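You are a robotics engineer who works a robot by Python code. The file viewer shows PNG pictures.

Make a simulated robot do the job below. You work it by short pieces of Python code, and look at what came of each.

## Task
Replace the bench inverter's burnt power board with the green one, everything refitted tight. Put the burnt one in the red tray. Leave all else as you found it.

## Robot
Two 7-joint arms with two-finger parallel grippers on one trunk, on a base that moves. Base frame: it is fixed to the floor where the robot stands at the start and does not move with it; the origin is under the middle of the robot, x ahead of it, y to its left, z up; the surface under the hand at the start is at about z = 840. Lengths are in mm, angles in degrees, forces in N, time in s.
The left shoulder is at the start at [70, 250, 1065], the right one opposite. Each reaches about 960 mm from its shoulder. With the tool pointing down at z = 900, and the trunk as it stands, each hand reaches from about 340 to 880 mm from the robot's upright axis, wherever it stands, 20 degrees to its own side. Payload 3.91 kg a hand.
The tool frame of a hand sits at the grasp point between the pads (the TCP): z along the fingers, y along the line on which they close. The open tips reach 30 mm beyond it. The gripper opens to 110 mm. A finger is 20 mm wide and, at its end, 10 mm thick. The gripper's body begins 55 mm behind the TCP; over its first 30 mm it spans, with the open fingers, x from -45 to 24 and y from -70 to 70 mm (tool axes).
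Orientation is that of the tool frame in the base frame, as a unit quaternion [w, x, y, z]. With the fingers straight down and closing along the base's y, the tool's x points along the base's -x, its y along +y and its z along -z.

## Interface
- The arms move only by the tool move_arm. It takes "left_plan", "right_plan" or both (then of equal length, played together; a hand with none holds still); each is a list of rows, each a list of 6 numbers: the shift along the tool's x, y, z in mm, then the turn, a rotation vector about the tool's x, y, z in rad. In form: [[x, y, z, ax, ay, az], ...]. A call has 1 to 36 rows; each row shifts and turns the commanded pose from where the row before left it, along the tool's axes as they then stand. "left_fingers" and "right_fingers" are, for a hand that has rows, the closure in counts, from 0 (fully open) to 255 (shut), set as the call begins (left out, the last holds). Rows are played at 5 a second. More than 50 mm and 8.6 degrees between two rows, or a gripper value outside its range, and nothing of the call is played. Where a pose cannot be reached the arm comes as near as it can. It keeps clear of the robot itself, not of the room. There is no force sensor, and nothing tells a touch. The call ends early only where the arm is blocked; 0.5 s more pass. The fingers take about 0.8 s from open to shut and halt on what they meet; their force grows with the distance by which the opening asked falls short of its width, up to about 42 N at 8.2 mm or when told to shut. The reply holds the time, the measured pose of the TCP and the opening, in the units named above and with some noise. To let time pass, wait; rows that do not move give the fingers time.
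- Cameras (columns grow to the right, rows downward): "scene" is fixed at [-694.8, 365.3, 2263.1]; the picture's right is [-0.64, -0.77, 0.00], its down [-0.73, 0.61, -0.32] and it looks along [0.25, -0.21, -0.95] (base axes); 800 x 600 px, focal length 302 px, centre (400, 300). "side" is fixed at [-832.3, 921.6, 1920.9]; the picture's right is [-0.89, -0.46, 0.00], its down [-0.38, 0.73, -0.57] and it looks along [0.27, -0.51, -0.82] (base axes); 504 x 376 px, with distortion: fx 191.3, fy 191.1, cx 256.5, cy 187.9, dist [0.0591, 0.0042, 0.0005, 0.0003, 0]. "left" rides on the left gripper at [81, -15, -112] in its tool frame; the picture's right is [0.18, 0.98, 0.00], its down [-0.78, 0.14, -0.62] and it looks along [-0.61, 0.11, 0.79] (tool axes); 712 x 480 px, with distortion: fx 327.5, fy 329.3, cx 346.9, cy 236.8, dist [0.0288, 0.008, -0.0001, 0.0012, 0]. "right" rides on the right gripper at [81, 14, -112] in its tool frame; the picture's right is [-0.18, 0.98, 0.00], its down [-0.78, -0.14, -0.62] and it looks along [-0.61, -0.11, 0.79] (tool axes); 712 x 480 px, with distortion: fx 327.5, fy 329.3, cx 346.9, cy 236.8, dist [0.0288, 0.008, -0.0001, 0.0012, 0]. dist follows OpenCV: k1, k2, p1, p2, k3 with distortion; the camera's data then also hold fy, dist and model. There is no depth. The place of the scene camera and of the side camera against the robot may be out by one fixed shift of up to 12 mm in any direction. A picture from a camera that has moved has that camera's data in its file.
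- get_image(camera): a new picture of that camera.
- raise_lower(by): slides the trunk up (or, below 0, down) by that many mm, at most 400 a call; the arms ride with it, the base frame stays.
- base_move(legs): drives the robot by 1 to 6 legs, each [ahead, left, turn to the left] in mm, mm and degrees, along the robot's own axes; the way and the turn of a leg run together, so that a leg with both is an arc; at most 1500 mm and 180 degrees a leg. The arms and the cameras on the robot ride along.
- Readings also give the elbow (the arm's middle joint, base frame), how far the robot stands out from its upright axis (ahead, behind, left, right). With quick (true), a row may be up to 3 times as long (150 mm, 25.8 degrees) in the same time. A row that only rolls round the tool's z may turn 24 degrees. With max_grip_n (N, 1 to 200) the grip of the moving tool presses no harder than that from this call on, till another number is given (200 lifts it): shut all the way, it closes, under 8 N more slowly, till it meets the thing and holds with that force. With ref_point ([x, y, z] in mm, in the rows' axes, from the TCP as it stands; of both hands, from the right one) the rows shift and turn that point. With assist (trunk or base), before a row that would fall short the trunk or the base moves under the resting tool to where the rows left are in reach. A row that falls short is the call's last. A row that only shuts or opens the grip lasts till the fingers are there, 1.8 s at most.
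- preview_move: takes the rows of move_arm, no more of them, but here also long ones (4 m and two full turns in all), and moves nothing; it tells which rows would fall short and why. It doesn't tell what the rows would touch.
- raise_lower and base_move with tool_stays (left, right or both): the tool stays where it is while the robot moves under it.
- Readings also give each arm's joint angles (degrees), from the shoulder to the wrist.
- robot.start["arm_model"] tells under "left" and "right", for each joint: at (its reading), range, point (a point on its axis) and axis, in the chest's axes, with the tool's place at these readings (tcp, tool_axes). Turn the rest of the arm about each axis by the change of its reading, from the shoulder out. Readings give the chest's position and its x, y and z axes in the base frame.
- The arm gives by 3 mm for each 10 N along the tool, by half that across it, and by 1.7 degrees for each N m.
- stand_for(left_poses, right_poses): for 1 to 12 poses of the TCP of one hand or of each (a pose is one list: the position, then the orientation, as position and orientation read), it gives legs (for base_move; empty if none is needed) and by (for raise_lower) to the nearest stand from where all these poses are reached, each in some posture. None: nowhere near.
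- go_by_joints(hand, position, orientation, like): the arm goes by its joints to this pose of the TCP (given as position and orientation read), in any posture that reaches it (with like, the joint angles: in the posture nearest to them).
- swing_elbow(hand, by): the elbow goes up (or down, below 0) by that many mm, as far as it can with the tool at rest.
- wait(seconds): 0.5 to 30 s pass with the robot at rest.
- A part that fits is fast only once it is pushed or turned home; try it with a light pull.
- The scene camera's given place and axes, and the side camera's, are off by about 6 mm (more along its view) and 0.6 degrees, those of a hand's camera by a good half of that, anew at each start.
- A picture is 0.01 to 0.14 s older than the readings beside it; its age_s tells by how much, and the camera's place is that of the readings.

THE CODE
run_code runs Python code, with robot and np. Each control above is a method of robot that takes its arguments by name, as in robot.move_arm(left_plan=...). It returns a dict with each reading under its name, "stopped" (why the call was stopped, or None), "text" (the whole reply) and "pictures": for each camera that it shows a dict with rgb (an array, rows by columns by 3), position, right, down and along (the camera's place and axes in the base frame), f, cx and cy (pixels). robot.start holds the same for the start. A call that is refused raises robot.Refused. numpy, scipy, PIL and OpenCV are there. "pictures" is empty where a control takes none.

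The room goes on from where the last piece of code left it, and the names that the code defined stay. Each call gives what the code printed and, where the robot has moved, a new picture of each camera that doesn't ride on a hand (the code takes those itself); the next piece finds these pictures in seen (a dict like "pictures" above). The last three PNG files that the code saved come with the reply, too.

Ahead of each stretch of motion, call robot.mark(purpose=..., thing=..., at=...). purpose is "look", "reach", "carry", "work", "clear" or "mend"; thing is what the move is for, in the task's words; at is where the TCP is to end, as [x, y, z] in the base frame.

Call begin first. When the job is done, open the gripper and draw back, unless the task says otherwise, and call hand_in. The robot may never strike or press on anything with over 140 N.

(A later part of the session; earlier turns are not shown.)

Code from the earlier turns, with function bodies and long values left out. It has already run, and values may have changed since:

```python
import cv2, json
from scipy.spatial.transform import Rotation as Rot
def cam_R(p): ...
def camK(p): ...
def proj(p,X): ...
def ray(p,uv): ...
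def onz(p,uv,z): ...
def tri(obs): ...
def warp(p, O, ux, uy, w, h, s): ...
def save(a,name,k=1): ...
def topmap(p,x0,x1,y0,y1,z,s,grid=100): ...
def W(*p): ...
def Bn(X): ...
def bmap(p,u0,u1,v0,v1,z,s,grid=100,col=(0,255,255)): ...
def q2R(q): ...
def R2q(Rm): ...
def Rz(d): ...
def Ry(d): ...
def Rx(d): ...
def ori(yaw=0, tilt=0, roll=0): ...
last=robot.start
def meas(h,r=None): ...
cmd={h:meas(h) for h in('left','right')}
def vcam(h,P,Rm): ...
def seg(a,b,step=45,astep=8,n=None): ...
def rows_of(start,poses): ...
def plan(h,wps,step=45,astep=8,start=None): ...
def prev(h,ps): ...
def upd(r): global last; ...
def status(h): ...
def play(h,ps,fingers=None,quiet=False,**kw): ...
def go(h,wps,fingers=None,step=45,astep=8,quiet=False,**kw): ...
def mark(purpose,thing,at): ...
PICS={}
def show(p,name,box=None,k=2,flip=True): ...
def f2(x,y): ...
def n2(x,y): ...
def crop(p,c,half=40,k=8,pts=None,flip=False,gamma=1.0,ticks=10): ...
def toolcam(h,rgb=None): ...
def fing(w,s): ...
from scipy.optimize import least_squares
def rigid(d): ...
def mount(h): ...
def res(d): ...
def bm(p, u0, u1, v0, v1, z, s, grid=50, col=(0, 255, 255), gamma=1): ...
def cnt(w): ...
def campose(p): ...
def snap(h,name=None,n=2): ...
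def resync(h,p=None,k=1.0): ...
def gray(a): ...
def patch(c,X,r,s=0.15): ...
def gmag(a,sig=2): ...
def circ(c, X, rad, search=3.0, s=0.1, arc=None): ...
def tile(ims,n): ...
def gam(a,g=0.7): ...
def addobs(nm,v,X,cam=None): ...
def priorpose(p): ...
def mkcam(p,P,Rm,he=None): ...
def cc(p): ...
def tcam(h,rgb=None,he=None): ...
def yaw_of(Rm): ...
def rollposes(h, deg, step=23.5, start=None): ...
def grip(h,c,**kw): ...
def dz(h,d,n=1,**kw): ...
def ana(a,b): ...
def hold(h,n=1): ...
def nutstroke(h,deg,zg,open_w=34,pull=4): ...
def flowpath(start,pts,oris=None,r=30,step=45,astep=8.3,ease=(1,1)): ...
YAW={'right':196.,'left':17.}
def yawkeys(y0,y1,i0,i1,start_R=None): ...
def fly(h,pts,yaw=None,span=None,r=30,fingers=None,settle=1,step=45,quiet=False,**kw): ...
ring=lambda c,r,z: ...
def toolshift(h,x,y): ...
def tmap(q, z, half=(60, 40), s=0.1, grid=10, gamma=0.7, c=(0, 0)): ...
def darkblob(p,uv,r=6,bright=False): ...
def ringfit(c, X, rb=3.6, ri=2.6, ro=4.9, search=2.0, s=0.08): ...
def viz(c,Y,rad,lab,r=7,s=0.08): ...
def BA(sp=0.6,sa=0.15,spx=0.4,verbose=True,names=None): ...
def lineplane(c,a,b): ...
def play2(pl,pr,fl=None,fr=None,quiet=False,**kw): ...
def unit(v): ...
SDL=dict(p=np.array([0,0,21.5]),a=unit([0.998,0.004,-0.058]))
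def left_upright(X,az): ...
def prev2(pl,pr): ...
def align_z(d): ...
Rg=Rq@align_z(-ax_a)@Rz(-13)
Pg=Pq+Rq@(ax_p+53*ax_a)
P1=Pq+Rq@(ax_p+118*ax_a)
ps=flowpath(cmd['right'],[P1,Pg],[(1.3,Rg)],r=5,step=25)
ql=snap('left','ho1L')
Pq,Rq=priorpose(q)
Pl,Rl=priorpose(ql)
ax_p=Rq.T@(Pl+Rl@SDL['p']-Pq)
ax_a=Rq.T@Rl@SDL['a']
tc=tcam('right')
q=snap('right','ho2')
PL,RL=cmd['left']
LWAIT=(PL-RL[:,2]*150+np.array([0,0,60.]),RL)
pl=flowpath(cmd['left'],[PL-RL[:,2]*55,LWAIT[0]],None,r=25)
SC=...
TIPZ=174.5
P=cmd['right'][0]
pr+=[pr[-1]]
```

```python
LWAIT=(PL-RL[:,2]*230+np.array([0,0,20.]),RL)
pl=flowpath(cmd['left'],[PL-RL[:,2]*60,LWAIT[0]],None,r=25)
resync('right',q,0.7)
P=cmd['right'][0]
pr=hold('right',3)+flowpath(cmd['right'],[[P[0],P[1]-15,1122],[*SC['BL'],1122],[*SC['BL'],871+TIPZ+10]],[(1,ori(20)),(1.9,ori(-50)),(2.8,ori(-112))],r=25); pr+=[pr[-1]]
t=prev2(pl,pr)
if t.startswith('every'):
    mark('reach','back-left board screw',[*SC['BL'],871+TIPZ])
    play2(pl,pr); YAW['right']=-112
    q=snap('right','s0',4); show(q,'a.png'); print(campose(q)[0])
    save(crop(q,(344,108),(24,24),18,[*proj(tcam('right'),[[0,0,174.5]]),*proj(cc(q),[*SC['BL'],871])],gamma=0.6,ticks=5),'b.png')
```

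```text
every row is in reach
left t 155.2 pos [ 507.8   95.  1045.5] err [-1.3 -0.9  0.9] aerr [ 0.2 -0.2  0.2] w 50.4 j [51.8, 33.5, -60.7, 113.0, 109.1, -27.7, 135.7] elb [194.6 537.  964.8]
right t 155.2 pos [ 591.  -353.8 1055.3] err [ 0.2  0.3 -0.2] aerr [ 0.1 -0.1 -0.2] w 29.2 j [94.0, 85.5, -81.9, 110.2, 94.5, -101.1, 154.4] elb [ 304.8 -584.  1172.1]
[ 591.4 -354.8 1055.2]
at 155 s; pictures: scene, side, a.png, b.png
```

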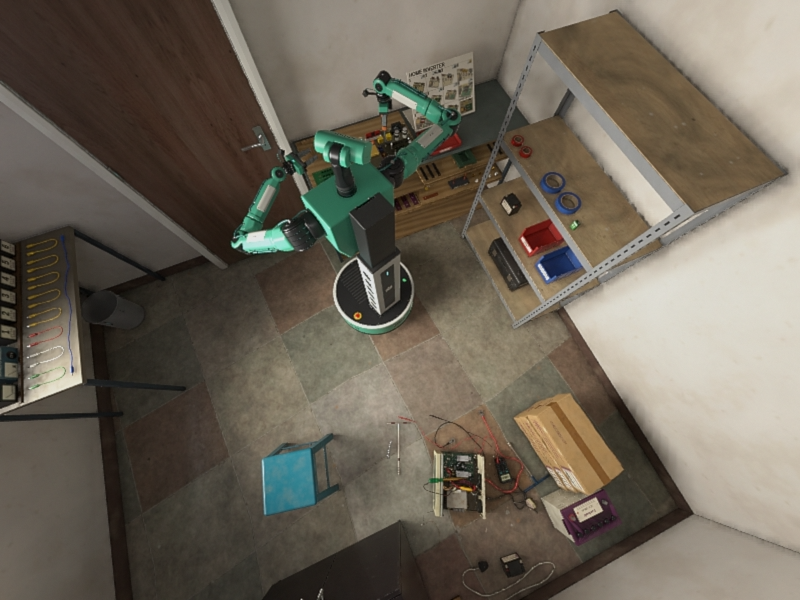

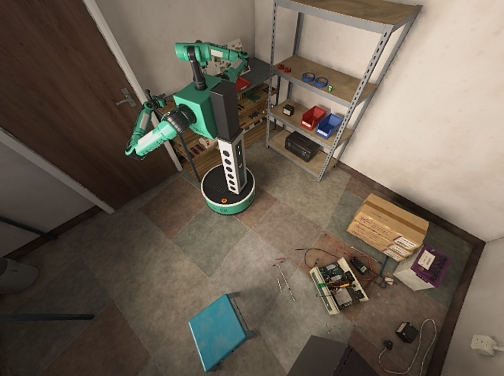

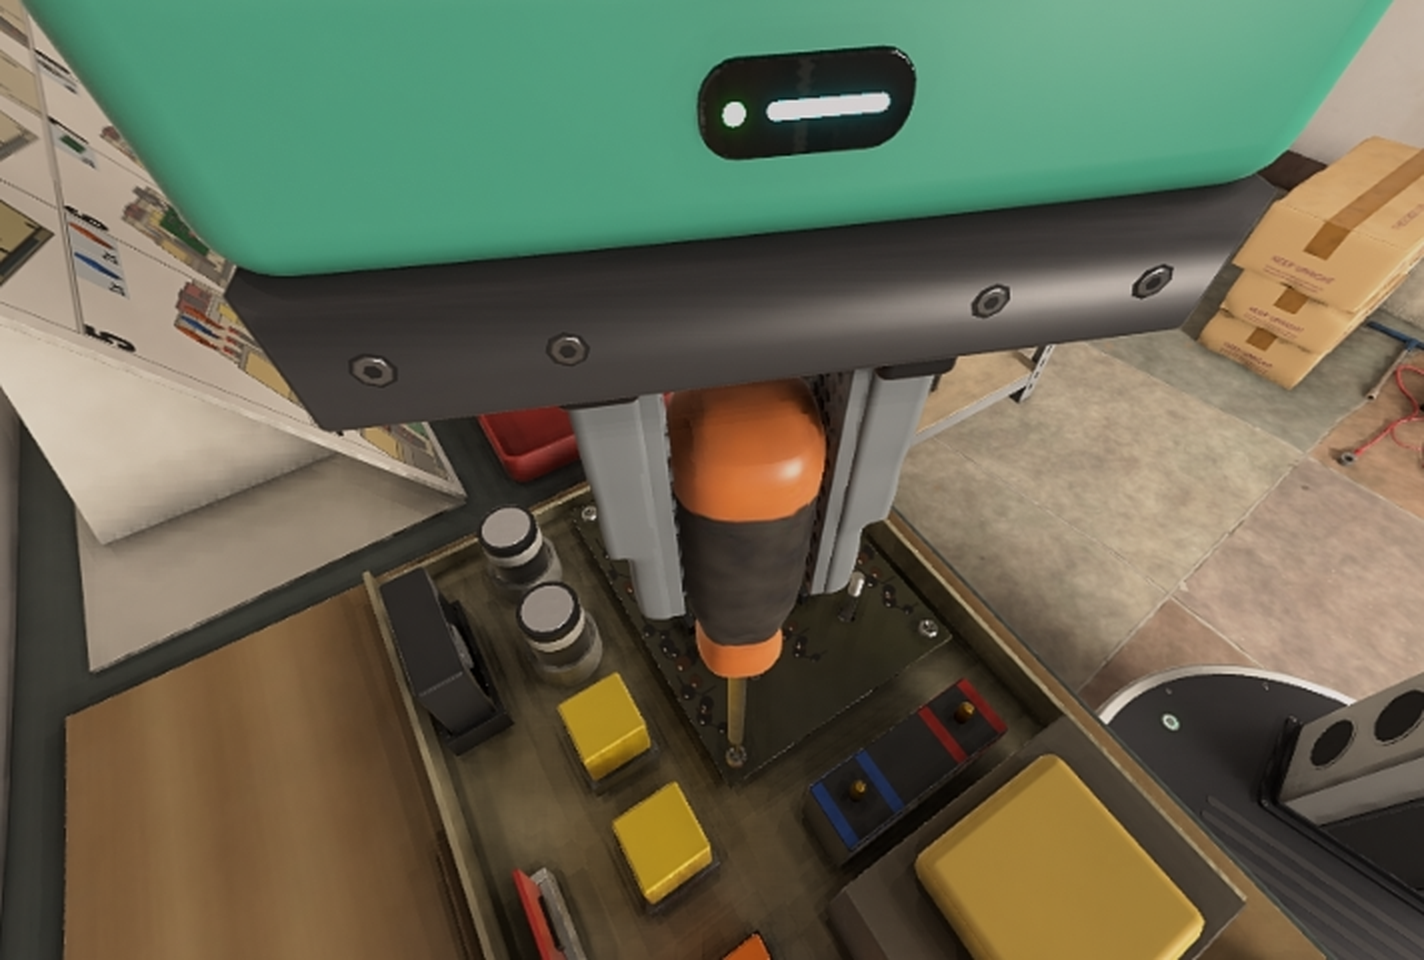

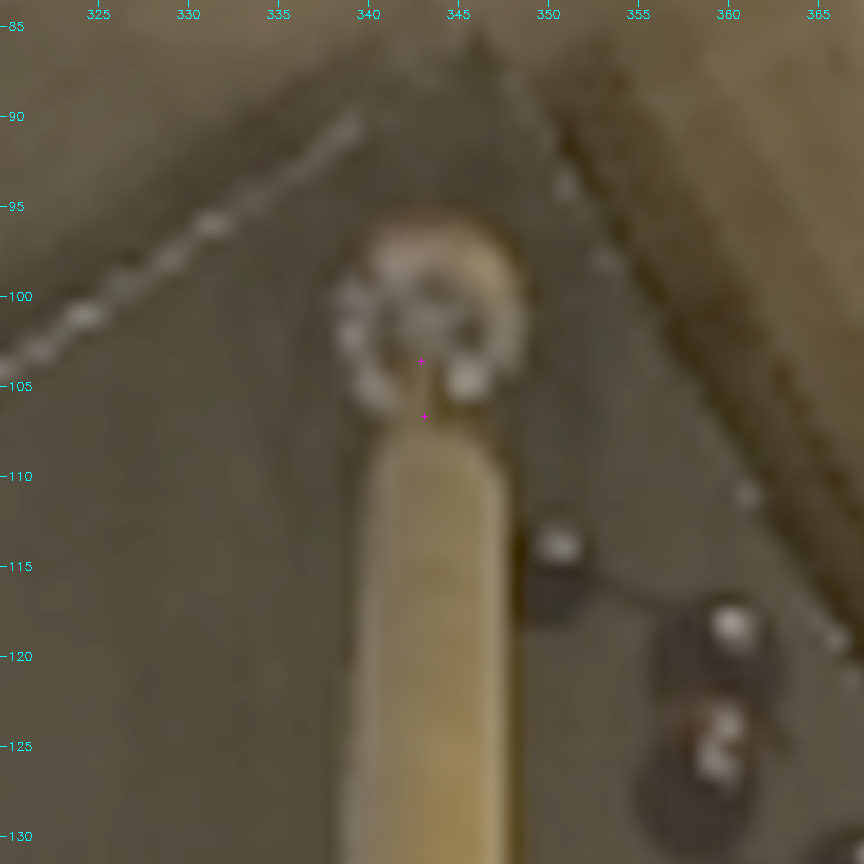

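```python
def zest(h,q): return priorpose(q)[0]
def tipshot(name,lab=''):
    q=snap('right',name,3); a=crop(q,(344,108),(18,18),12,gamma=0.6,ticks=5); cv2.putText(a,name+' '+lab,(40,420),0,0.6,(255,255,0),1); return q,a
resync('right',q,0.7)
mark('work','back-left board screw',[*SC['BL'],1042])
P=cmd['right'][0]
fly('right',[[P[0],P[1],1039]],step=6)
q1,a1=tipshot('s1'); print(priorpose(q1)[0])
play('right',rollposes('right',30,8)+[rollposes('right',30,8)[-1]]); YAW['right']+=30
q2,a2=tipshot('s2'); print(priorpose(q2)[0],yaw_of(priorpose(q2)[1]))
save(np.hstack([a1,a2]),'a.png')
```

```text
right t 156.3 pos [ 591.4 -353.9 1044.2] err [0.3 0.4 5.2] aerr [-0.1  0.3  0.1] w 29.2 j [92.7, 85.5, -82.3, 110.3, 93.8, -99.8, 154.3] elb [ 306.4 -583.4 1173.6]
[ 591.2 -353.8 1044.6]
right t 157.5 pos [ 590.1 -354.4 1042.6] err [-1.  -0.1  3.6] aerr [-0.2  0.2 -0.5] w 29.2 j [91.1, 85.6, -80.8, 110.3, 93.7, -99.7, 124.7] elb [ 305.6 -583.7 1175.5]
[ 590.1 -353.9 1043.2] -82.59101190249208
at 157 s; pictures: scene, side, a.png
```

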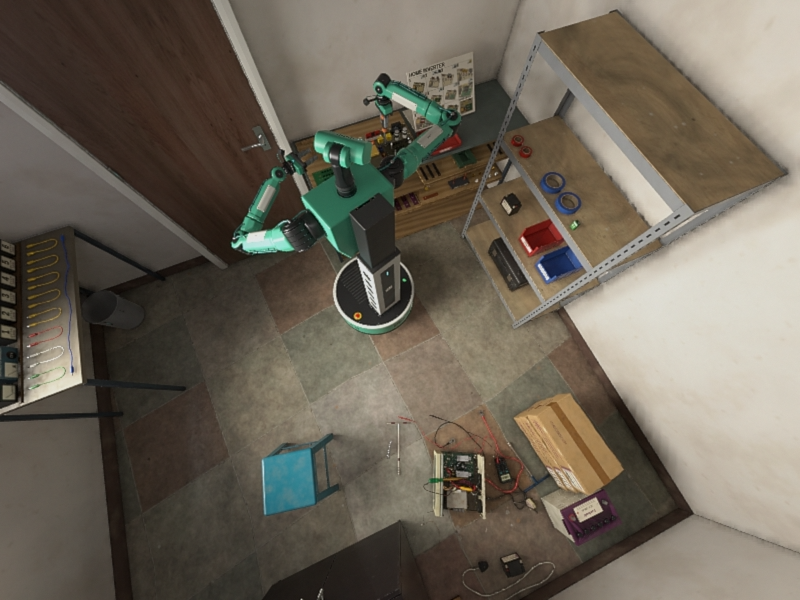

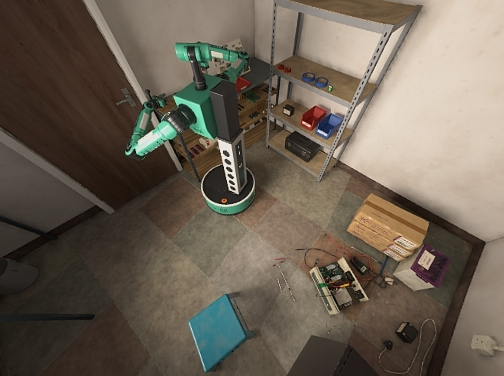

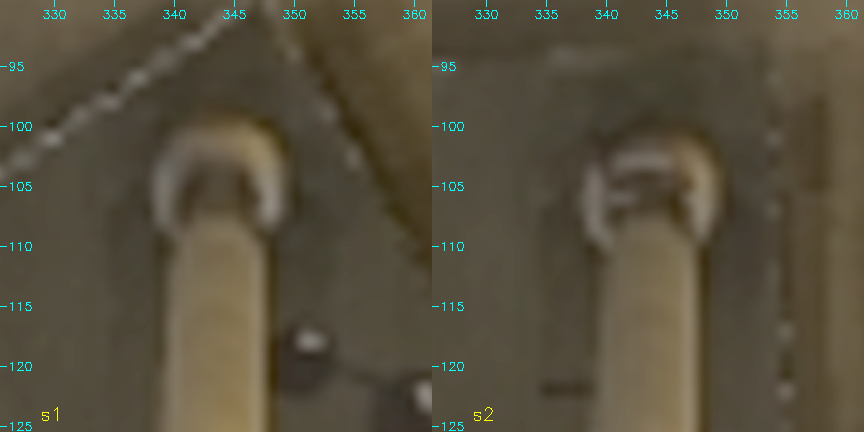

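```python
ps=rollposes('right',40,10); play('right',ps+[ps[-1]]); YAW['right']+=40
q1,a1=tipshot('s3'); print(priorpose(q1)[0],yaw_of(priorpose(q1)[1]),YAW['right'])
ps=rollposes('right',240); play('right',ps+[ps[-1]]); YAW['right']+=240
q2,a2=tipshot('s4'); print(priorpose(q2)[0],yaw_of(priorpose(q2)[1])%360,YAW['right'])
save(np.hstack([a1,a2]),'a.png'); print(last['text'])
```

```text
right t 158.6 pos [ 590.6 -354.2 1042.7] err [-0.5  0.   3.7] aerr [-0.3  0.2 -0.1] w 29.2 j [89.2, 85.5, -78.7, 110.3, 93.5, -100.0, 84.3] elb [ 307.4 -581.9 1170.6]
[ 591.  -354.4 1043. ] -42.156943349076464 -42
right t 161.3 pos [ 591.4 -353.2 1043.8] err [0.3 1.  4.8] aerr [-0.   0.1 -0.1] w 29.2 j [88.8, 85.6, -78.4, 110.4, 93.6, -99.7, -155.9] elb [ 303.1 -584.7 1170.8]
[ 591.5 -353.1 1044.6] 197.91099535791722 198
time_s: 161.3
left_position: [513.5, -55.7, 1043.9]
left_orientation: [0.472, 0.528, -0.5, 0.498]
left_gripper_width: 50.4
left_joint angles: [51.6, 33.5, -60.7, 112.8, 109.3, -27.7, 135.3]
left_elbow: [343.8, 455.9, 962.5]
right_position: [462.3, -510.7, 1043.8]
right_orientation: [-0.001, 1.0, 0.007, -0.001]
right_gripper_width: 29.2
right_joint angles: [88.8, 85.6, -78.4, 110.4, 93.6, -99.7, -155.9]
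right_elbow: [118.9, -647.8, 1170.8]
right joints allow a turn about the tool's z of: [320.0, -10.0]
trunk travel left (down, up): [-602.0, 338.0]
robot x, y, heading: [-3.6, 1.6, -0.1]
stands out: [569.0, 290.0, 537.0, 718.0]
chest position: [2.5, -0.8, 1169.6]
chest axes: [[1.0, 0.0, -0.0024], [0.0, 1.0, 0.0006], [0.0024, -0.0006, 1.0]]
at 161 s; pictures: scene, side, a.png
```

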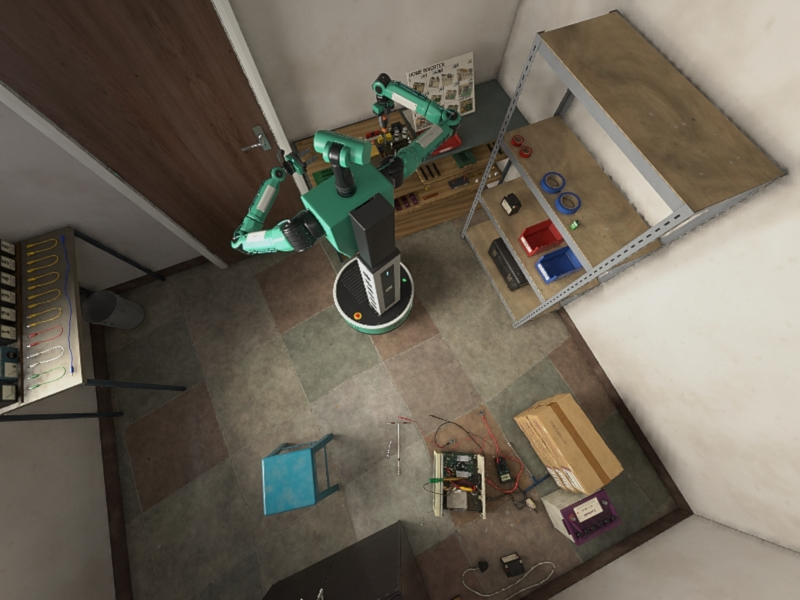

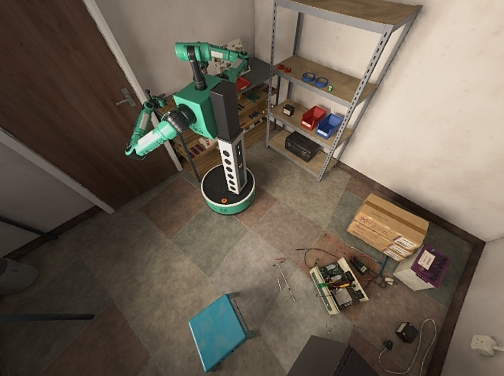

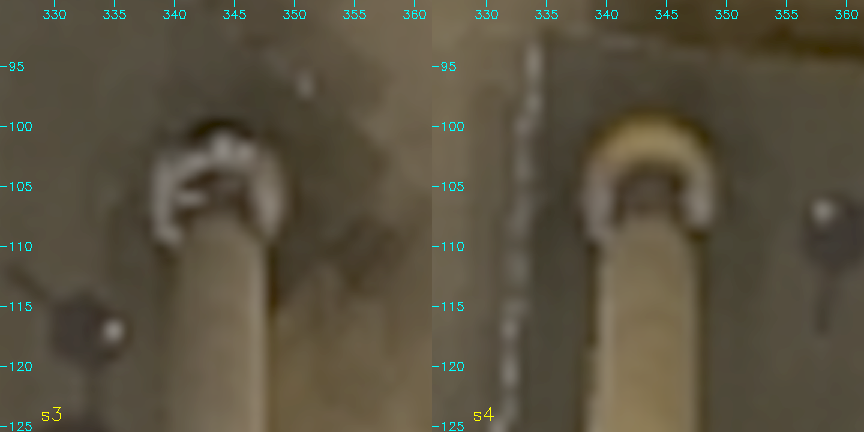

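```python
dz('right',13,2,quiet=True); play('right',hold('right'))
q1,a1=tipshot('s5'); print(priorpose(q1)[0])
ps=rollposes('right',-270); play('right',ps+[ps[-1]]); YAW['right']-=270
q2,a2=tipshot('s6'); print(priorpose(q2)[0])
save(np.hstack([a1,a2]),'a.png')
```

```text
right t 162.3 pos [ 592.1 -353.8 1053. ] err [1.1 0.4 1. ] aerr [-0.  -0.1  0.2] w 29.2 j [89.3, 85.5, -77.6, 110.4, 93.9, -100.8, -155.8] elb [ 303.4 -583.3 1172.7]
[ 591.4 -353.9 1052.7]
right t 165.3 pos [ 591.6 -353.8 1053.3] err [0.5 0.4 1.3] aerr [ 0.2 -0.  -0. ] w 29.2 j [86.9, 85.5, -74.7, 110.4, 94.0, -101.1, 114.3] elb [ 303.6 -580.2 1170.3]
[ 591.  -354.3 1052.7]
at 165 s; pictures: scene, side, a.png
```

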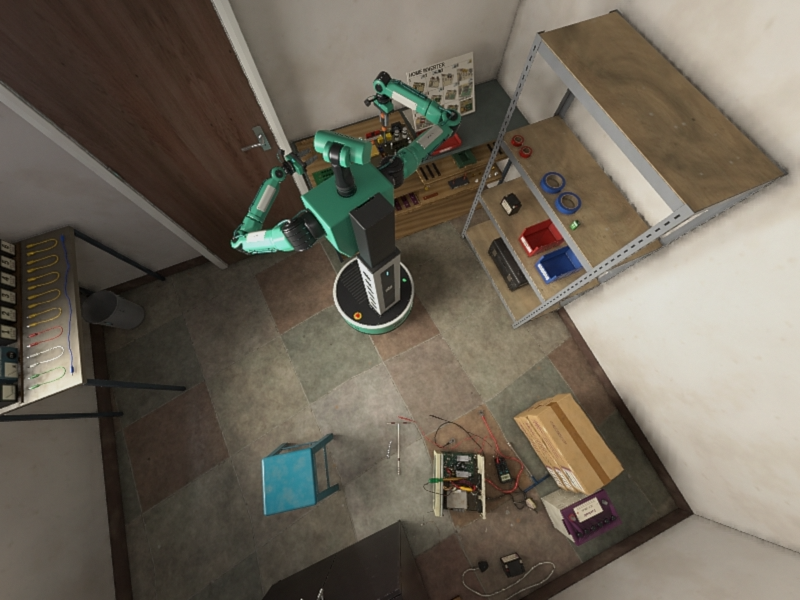

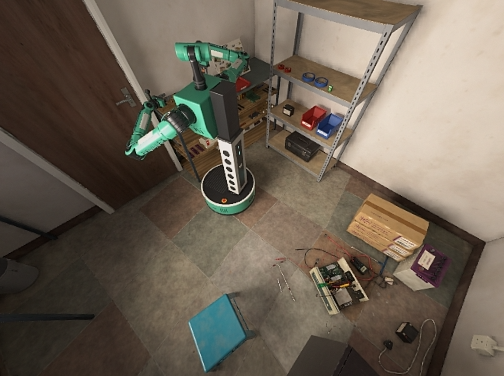

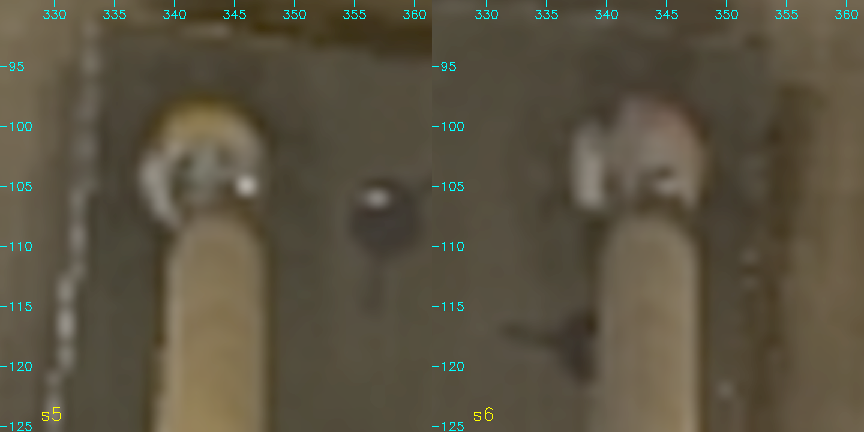

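```python
def zline(h,z,n,start=None):
    P,Rm=start or cmd[h]; return [(np.array([P[0],P[1],P[2]+(z-P[2])*k/n]),Rm) for k in range(1,n+1)]
def sstroke(deg,zp,zup,name,rewind=0):
    h='right'; ps=[]
    if rewind: ps=rollposes(h,rewind); ps+=[ps[-1]]
    ps+=zline(h,zp,2,ps[-1] if ps else None); ps+=[ps[-1]]
    ps+=rollposes(h,deg,start=ps[-1]); play(h,ps,quiet=True); YAW[h]+=deg+rewind
    q=snap(h,name+'d',1); Pd,Rd=priorpose(q); lag=(yaw_of(Rd)-yaw_of(cmd[h][1])+180)%360-180
    ps=zline(h,zup,2); play(h,ps+[ps[-1]],quiet=True)
    q,a=tipshot(name); print(name,'seated',Pd,'lag %.1f'%lag,'up',priorpose(q)[0],'j7',last['right_joint angles'][6])
    return a
vis=[sstroke(270,1039.8,1052.5,'s7')]
vis+=[sstroke(270,1040.3,1053,'s8',rewind=-270)]
save(np.hstack(vis),'a.png')
```

```text
s7 seated [ 590.4 -354.  1044.1] lag -0.2 up [ 590.9 -354.4 1053.8] j7 -155.5
s8 seated [ 590.4 -354.4 1044.7] lag -0.3 up [ 590.  -354.9 1053.9] j7 -155.3
at 176 s; pictures: scene, side, a.png
```

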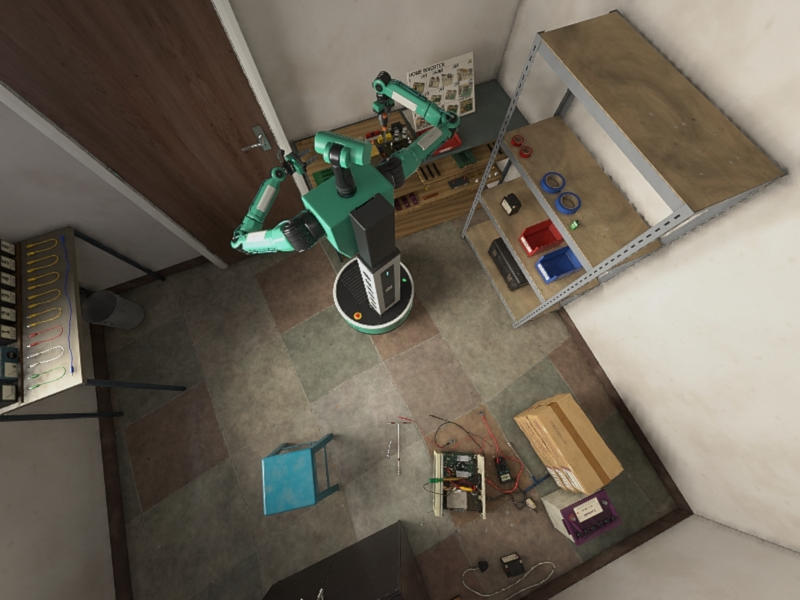

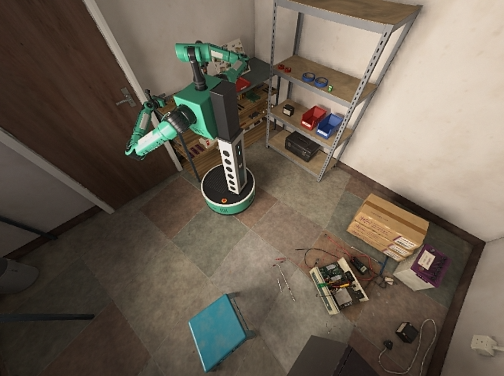

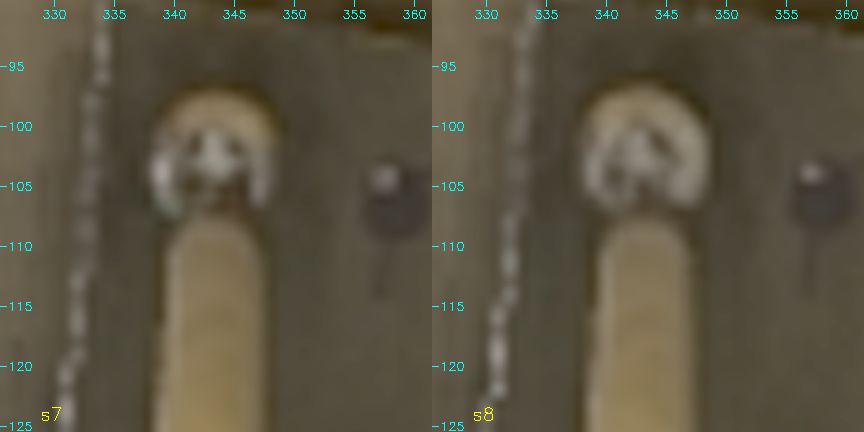

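```python
vis=[sstroke(270,1040.8,1053.3,'s9',rewind=-270)]
save(np.hstack(vis),'a.png')
```

```text
s9 seated [ 589.6 -353.9 1045.1] lag -0.2 up [ 591.1 -354.2 1053.3] j7 -155.4
at 183 s; pictures: scene, side, a.png
```

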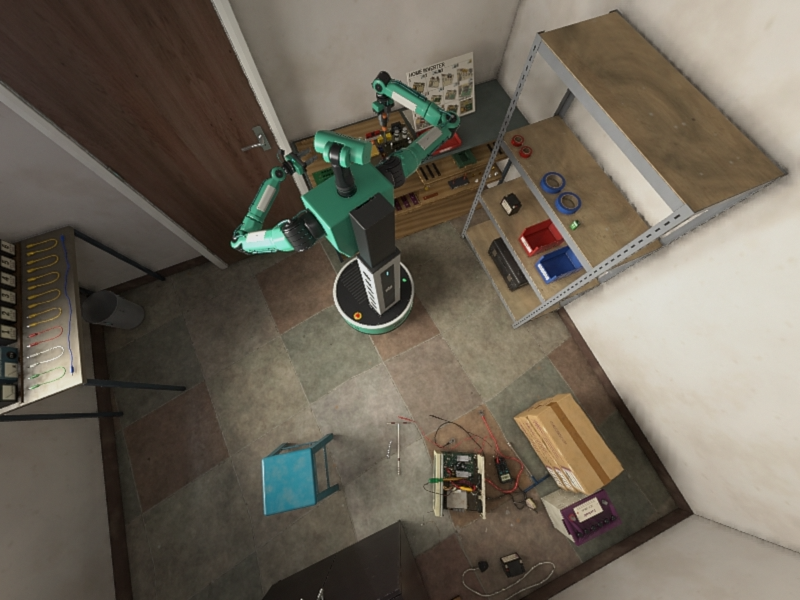

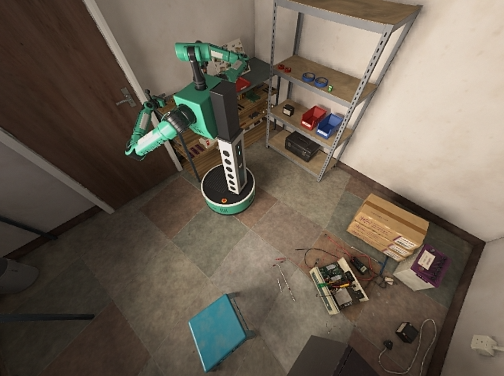

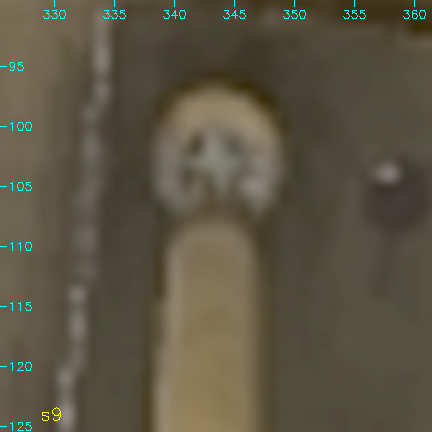

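```python
vis=[sstroke(270,1041.3,1053.8,'s10',rewind=-270)]
save(np.hstack(vis),'a.png')
```

```text
s10 seated [ 591.3 -354.3 1047. ] lag -0.1 up [ 589.7 -354.4 1055.3] j7 -155.5
at 190 s; pictures: scene, side, a.png
```

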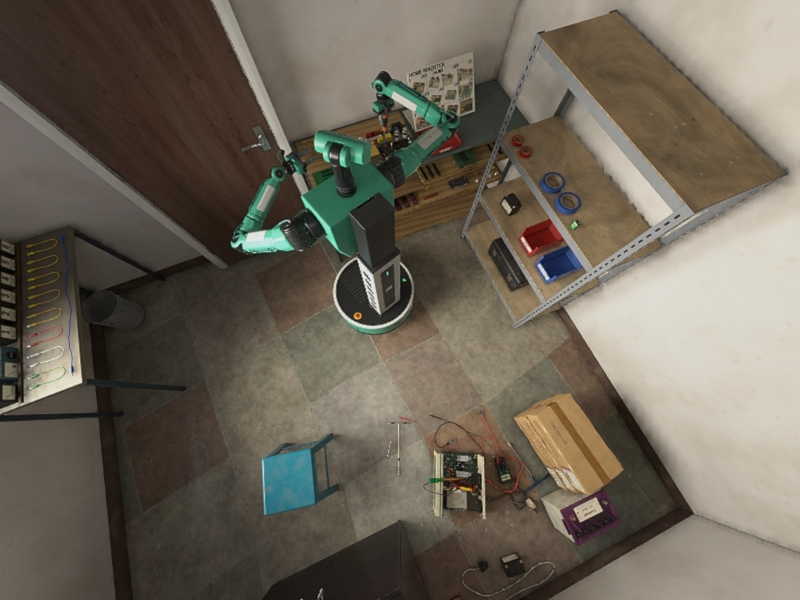

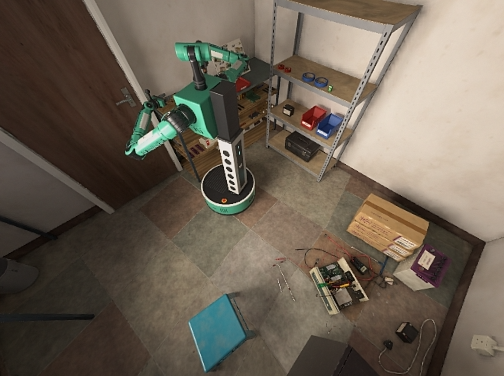

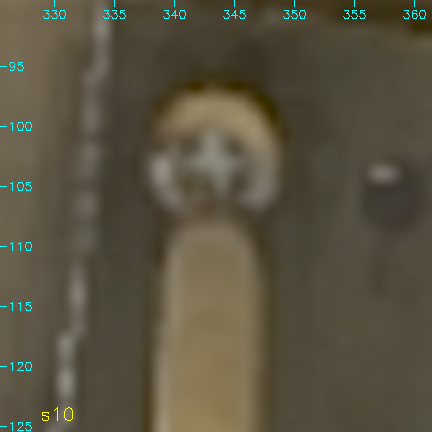

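```python
vis=[sstroke(270,1041.8,1054.3,'s11',rewind=-270)]
save(np.hstack(vis),'a.png')
```

```text
s11 seated [ 590.4 -353.8 1047.5] lag -0.2 up [ 590.2 -354.  1054.7] j7 -155.2
at 197 s; pictures: scene, side, a.png
```

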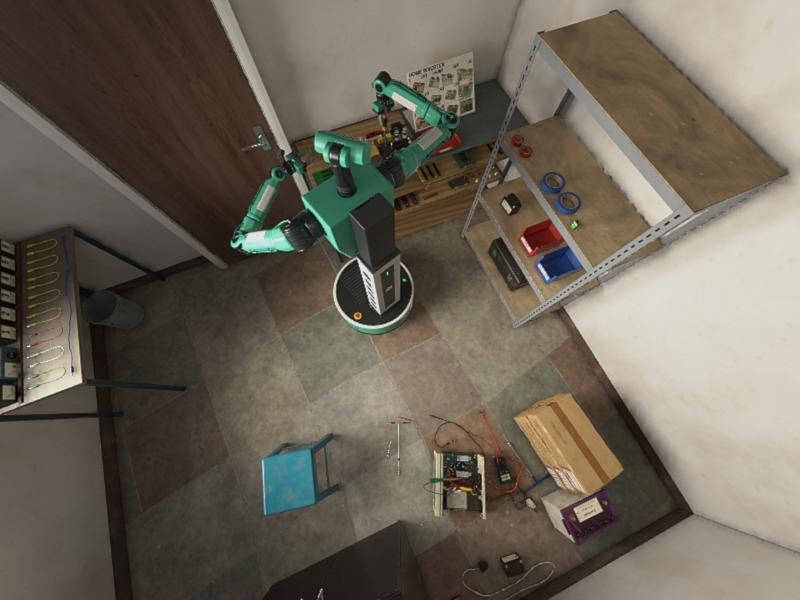

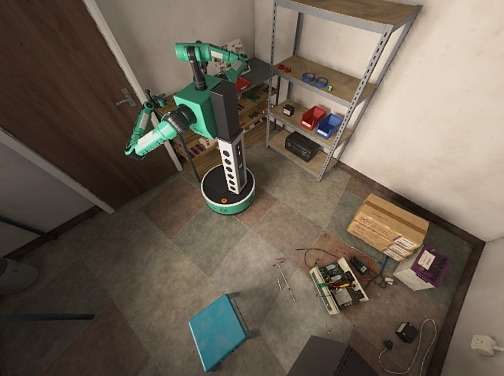

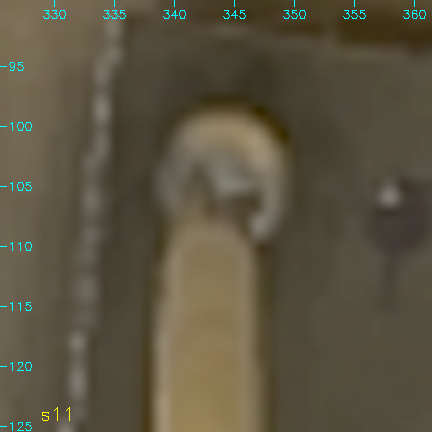

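```python
def bodymask(h='right',extra=None):
    m=np.ones((480,712),np.uint8)
    if h=='right':
        cv2.fillPoly(m,[np.array([[0,275],[110,300],[560,255],[620,330],[712,400],[712,480],[0,480]])],0)
        cv2.fillPoly(m,[np.array([[235,300],[275,165],[310,150],[325,92],[362,92],[375,150],[410,155],[450,275]])],0)
    return m
def relpose(ref,new,zs=880.,region=(455,740,-535,-215),mask=None,verbose=False,init=None):
    """pose of `new` from tracked features of `ref` (ref pose taken as true); features assumed on plane zs"""
    Pr,Rr=ref.get('fit') or priorpose(ref); Pn,Rn=init or priorpose(new)
    cr=mkcam(ref,Pr,Rr); cn=mkcam(new,Pn,Rn)
    f=lambda p: cv2.createCLAHE(3,(6,6)).apply(cv2.cvtColor(gam(p['rgb']),cv2.COLOR_RGB2GRAY))
    g0,g1=f(ref),f(new); m=bodymask(ref['hand']) if mask is None else mask
    pts=cv2.goodFeaturesToTrack(cv2.GaussianBlur(g0,(0,0),1),400,0.02,6,mask=cv2.erode(m,np.ones((9,9)))).reshape(-1,2)
    X=onz(cr,pts,zs); ok=(X[:,0]>region[0])&(X[:,0]<region[1])&(X[:,1]>region[2])&(X[:,1]<region[3]); pts=pts[ok];X=X[ok]
    p1=proj(cn,X).astype(np.float32)
    p1,st,er=cv2.calcOpticalFlowPyrLK(g0,g1,pts.astype(np.float32),p1,winSize=(13,13),maxLevel=2,flags=cv2.OPTFLOW_USE_INITIAL_FLOW,criteria=(3,50,0.001))
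    ok=st.ravel()==1; X=X[ok];p1=p1[ok]
    def res(x):
        t,r=rigid(x); return (proj(mkcam(new,Pn+t,r@Rn),X)-p1).ravel()
    s=least_squares(res,np.zeros(6),loss='cauchy',f_scale=0.2); t,r=rigid(s.x)
    if verbose: print(len(X),'pts, median res',np.round(np.median(np.abs(s.fun)),2))
    return Pn+t,r@Rn
for nm in('s4','s7d','s8d','s9d','s10d','s11d','s5','s7','s8','s9','s10','s11'):
    P,Rm=relpose(PICS['s4'],PICS[nm]); print(nm,np.round(P,2).tolist(),'tip',np.round(P+Rm@[0,0,174.5],2).tolist(),'prior z',priorpose(PICS[nm])[0][2].round(1),'cmd',PICS[nm]['cmd'][0][2])
```

```text
s4 [591.6, -353.15, 1044.53] tip [591.08, -352.9, 870.03] prior z 1044.5 cmd 1039.0
s7d [591.52, -353.1, 1045.09] tip [591.16, -352.95, 870.6] prior z 1044.1 cmd 1039.8
s8d [591.9, -353.57, 1045.62] tip [591.33, -352.99, 871.12] prior z 1044.7 cmd 1040.3
s9d [591.09, -353.09, 1046.27] tip [591.49, -353.07, 871.77] prior z 1045.1 cmd 1040.8
s10d [591.59, -353.51, 1046.88] tip [591.43, -353.16, 872.38] prior z 1047.0 cmd 1041.3
s11d [591.19, -353.59, 1046.99] tip [591.67, -353.01, 872.49] prior z 1047.5 cmd 1041.8
s5 [592.01, -354.24, 1052.87] tip [592.41, -353.73, 878.37] prior z 1052.6 cmd 1052.0
s7 [591.45, -353.92, 1053.45] tip [591.49, -353.17, 878.95] prior z 1053.8 cmd 1052.5
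s8 [591.29, -354.51, 1053.74] tip [591.14, -353.63, 879.25] prior z 1053.9 cmd 1053.0
s9 [591.27, -353.75, 1054.32] tip [591.21, -353.11, 879.82] prior z 1053.2 cmd 1053.3
s10 [591.15, -354.17, 1054.19] tip [591.21, -353.35, 879.69] prior z 1055.3 cmd 1053.8
s11 [591.61, -353.54, 1054.49] tip [592.57, -352.7, 880.0] prior z 1054.7 cmd 1054.3
at 197 s; pictures: none, as the robot has not moved
```

```python
P,Rm=cmd['right']; P=P+[-1.1,-0.35,0]
ps=[(np.array([P[0],P[1],z]),Rm) for z in(1051,1048,1045.5,1045.5)]
play('right',ps)
q1,a1=tipshot('s12')
ps=zline('right',1060,9); play('right',ps+[ps[-1]])
q2,a2=tipshot('s13')
for nm in('s12','s13'):
    P,Rm=relpose(PICS['s4'],PICS[nm]); print(nm,np.round(P,2).tolist(),'tip',np.round(P+Rm@[0,0,174.5],2).tolist())
save(np.hstack([a1,a2]),'a.png')
```

```text
right t 198.2 pos [ 589.1 -354.2 1047.4] err [-0.9  0.3  1.9] aerr [ 0.1 -0.3 -0.1] w 29.2 j [63.4, 84.9, -50.5, 110.8, 92.3, -102.6, -155.3] elb [ 304.6 -581.7 1152.9]
right t 200.5 pos [ 589.8 -355.  1058.7] err [-0.2 -0.4 -1.3] aerr [ 0.  -0.3 -0.1] w 29.2 j [64.5, 84.4, -49.4, 110.5, 92.9, -104.7, -155.1] elb [ 309.1 -582.9 1155.8]
s12 [590.48, -354.09, 1047.08] tip [591.16, -353.28, 872.59]
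s13 [590.5, -354.74, 1059.9] tip [591.37, -353.84, 885.4]
at 201 s; pictures: scene, side, a.png
```

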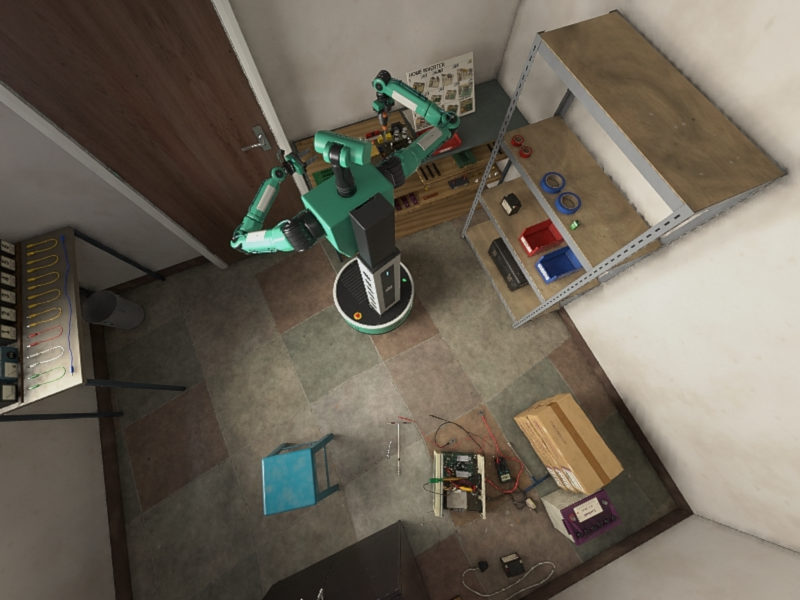

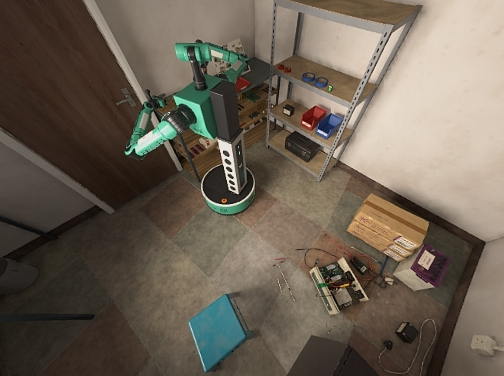

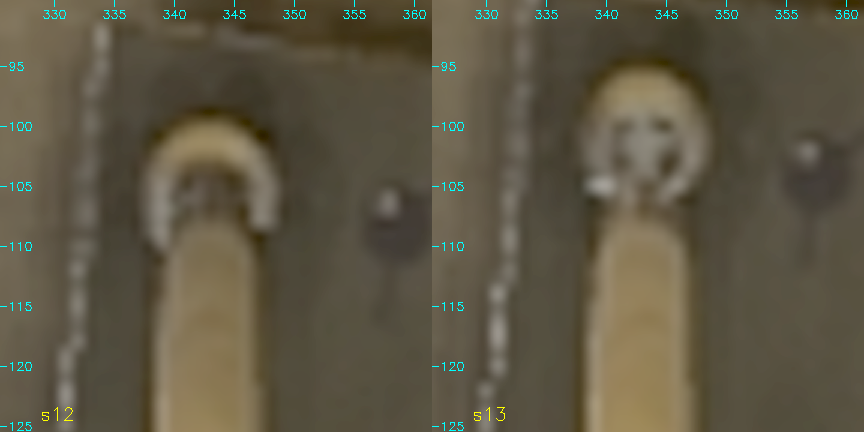

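```python
tc=tcam('right')
ys=[ringfit(tcam('right',PICS[n]['rgb']),np.array([0.5,0.3,172.3]),search=1.6) for n in('s1','s2','s3','s4','s12','s7d','s8d','s9d','s10d')]
print(np.round(ys,2)[:,:2].tolist()); TIP=np.array([*np.median(ys,0)[:2],172.3]); print(TIP)
print('s13 check',ringfit(tcam('right',PICS['s13']['rgb']),np.array([0.5,0.3,172.3+12.8]),search=2.5))
def to_screw(nm,yaw,zt,via=None,zfly=1065):
    h='right'; P=cmd[h][0]; tgt=np.array([*(SC[nm]-(ori(yaw)@TIP)[:2]),zt])
    pts=[[P[0],P[1],zfly]]+[[*v,zfly] for v in (via or [])]+[[tgt[0],tgt[1],zfly],tgt]
    if abs(P[2]-zfly)<6: pts=pts[1:]
    n=len(flowpath(cmd[h],pts,None,r=12)); way=np.sign(yaw-YAW[h])*min(abs(yaw-YAW[h]),8*(n+3))
    pre=rollposes(h,yaw-YAW[h]-way) if abs(yaw-YAW[h]-way)>1 else []
    ps=pre+flowpath(pre[-1] if pre else cmd[h],pts,yawkeys(yaw-way,yaw,0,len(pts)),r=12); play(h,ps+[ps[-1]]); YAW[h]=yaw
def screw_offset(name,ztop,search=3):
    q,a=tipshot(name); z=priorpose(q)[0][2]-ztop
    Y=ringfit(tcam('right',q['rgb']),np.array([TIP[0],TIP[1],z]),search=search); d=Y[:2]-TIP[:2]
    uv=proj(tcam('right'),Y+np.array([[3.6*np.cos(t),3.6*np.sin(t),0] for t in np.arange(0,6.28,0.785)]))
    print(name,'offset in tool',np.round(d,2),'height',round(z-TIP[2],1))
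    return q,d,crop(q,(344,106),(16,16),12,uv,gamma=0.6,ticks=5)
mark('reach','back-right board screw',[*SC['BR'],1043])
to_screw('BR',-128,1055.5)
q,d,a=screw_offset('r0',871); save(a,'a.png')
```

```text
[[1.27, 0.67], [0.2, 0.47], [0.28, 0.43], [1.11, 0.64], [1.17, 0.19], [1.05, 0.7], [0.97, 0.45], [1.04, 0.59], [1.05, 0.3]]
[  1.    0.5 172.3]
s13 check [  0.8   0.1 185.1]
right t 205.2 pos [ 590.4 -506.6 1055.9] err [ 0.3 -0.1  0.4] aerr [ 0.  -0.  -0.1] w 29.2 j [63.3, 96.8, -53.7, 97.7, 94.2, -99.0, 147.3] elb [ 236.  -606.7 1191.3]
r0 offset in tool [ 0.8 -0.2] height 13.1
at 205 s; pictures: scene, side, a.png
```

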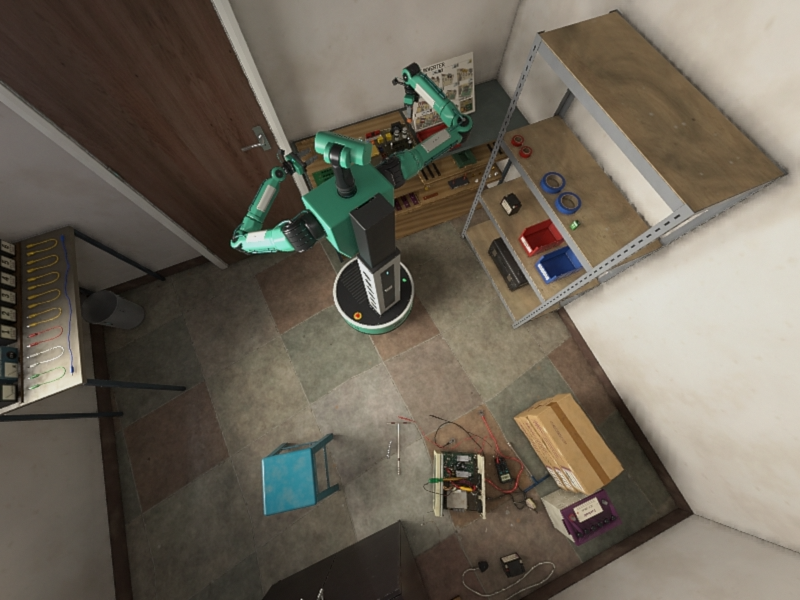

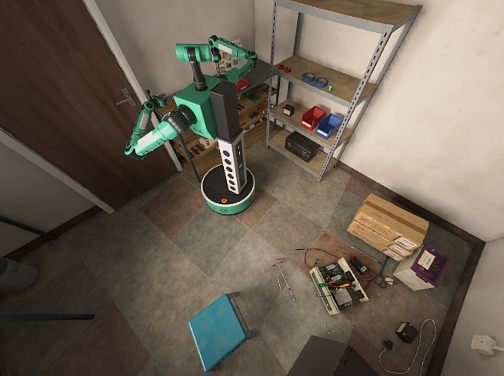

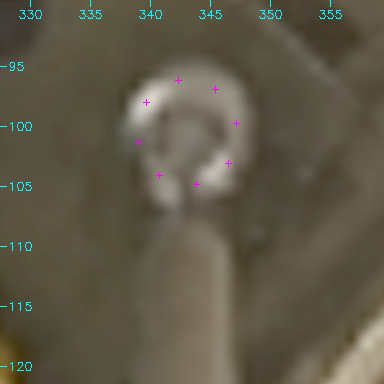

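```python
def j7(h='right'): return last[h+'_joint angles'][6]
def unscrew(nm,d,nmax=6,z0=1043.7,lim=162):
    h='right'; P,Rm=cmd[h]; P=P+Rm@np.array([d[0]+TIP[0]/2,d[1]+TIP[1]/2,0])
    dzb=priorpose(PICS[nm+'_hov'])[0][2]-cmd[h][0][2]; dzb*=0.5
    mark('work',NAMES[nm],[*SC[nm],z0])
    ps=[(np.array([P[0],P[1],z0+6]),Rm)]; ps+=zline(h,z0-4.5-dzb,2,ps[-1]); ps+=[ps[-1]]
    deg=j7()+lim; r1=rollposes(h,70,12,start=ps[-1]); r2=rollposes(h,deg-70,start=r1[-1])
    play(h,ps+r1+r2+[r2[-1]],quiet=True); YAW[h]+=deg
    ref=snap(h,nm+'_u0'); zr=priorpose(ref)[0][2]; print('stroke 0',round(deg),'z',round(zr,1),'j7',j7())
    rise=0
    for k in range(1,nmax):
        deg=2*lim
        ps=zline(h,z0+6.5+0.7*k-dzb,2); ps+=rollposes(h,-deg,start=ps[-1]); play(h,ps+[ps[-1]],quiet=True)
        ps=zline(h,z0-4+0.7*k-dzb,2); ps+=[ps[-1]]; ps+=rollposes(h,deg,start=ps[-1]); play(h,ps+[ps[-1]],quiet=True)
        q=snap(h,nm+'_u%d'%k); P,Rm=relpose(ref,q); r_=P[2]-zr
        print('stroke',k,'rise since first',round(r_,2),'turns',round(r_/0.8,2),'tip',P+Rm@TIP,'j7',j7())
        if r_<rise+0.15 or r_>3.2-0.45: break
        if k==4: break
        rise=r_
NAMES={'BL':'back-left board screw','BR':'back-right board screw','FR':'front-right board screw','FL':'front-left board screw'}
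PICS['BR_hov']=q
unscrew('BR',d)
save(np.hstack([crop(PICS['BR_u%d'%k],(344,106),(14,14),10,gamma=0.6,ticks=5) for k in range(5) if 'BR_u%d'%k in PICS]),'a.png')
```

```text
stroke 0 309 z 1043.8 j7 -162.3
stroke 1 rise since first 0.59 turns 0.73 tip [ 592.9 -506.5  872.1] j7 -162.2
stroke 2 rise since first 0.98 turns 1.23 tip [ 593.  -506.6  872.5] j7 -162.1
stroke 3 rise since first 1.51 turns 1.89 tip [ 593.  -506.6  873. ] j7 -162.2
stroke 4 rise since first 2.28 turns 2.85 tip [ 593.  -506.6  873.7] j7 -162.3
at 241 s; pictures: scene, side, a.png
```

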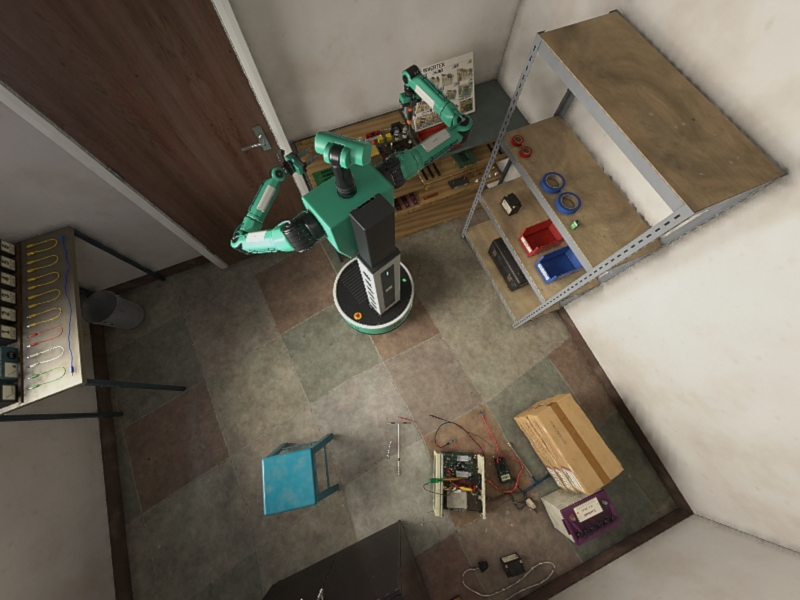

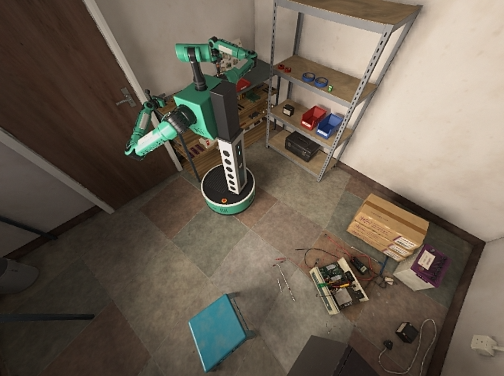

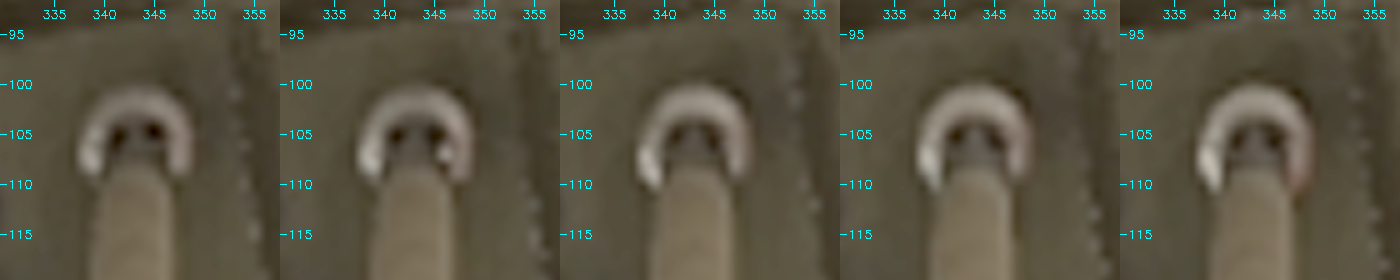

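```python
def dstroke(deg,zseat,name=None,ref=None,press=4.5,up=6):
    # lift, wind back by deg, reseat, turn by deg (deg>0 unscrews)
    h='right'
    ps=zline(h,zseat+up,2); ps+=rollposes(h,-deg,start=ps[-1]); play(h,ps+[ps[-1]],quiet=True)
    ps=zline(h,zseat-press,2); ps+=[ps[-1]]; ps+=rollposes(h,deg,start=ps[-1]); play(h,ps+[ps[-1]],quiet=True)
    if name:
        q=snap(h,name)
        if ref is not None:
            P,Rm=relpose(ref,q); r_=P[2]-priorpose(ref)[0][2]; lag=(yaw_of(priorpose(q)[1])-yaw_of(cmd[h][1])+180)%360-180
            print(name,'rise',round(r_,2),'tip',P+Rm@TIP,'lag %.2f'%lag,'j7',j7()); return r_
dstroke(180,1046.5,'BR_u5',PICS['BR_u0'])
mark('reach',NAMES['FR'],[*SC['FR'],1043])
# path keeps to the board's edge, right of the capacitor
to_screw('FR',-138,1055.5,zfly=1085)
q,d,a=screw_offset('FR_hov',871); save(a,'a.png')
```

```text
BR_u5 rise 2.2 tip [ 592.9 -506.4  873.7] lag -0.16 j7 -161.7
right t 251.7 pos [ 477.5 -506.8 1056.6] err [-0.5 -0.5  1.1] aerr [-0.1  0.2  0.3] w 29.2 j [62.4, 115.6, -59.5, 114.9, 102.5, -89.8, 157.0] elb [ 116.8 -609.9 1245.8]
FR_hov offset in tool [2.2 0.6] height 13.1
at 252 s; pictures: scene, side, a.png
```

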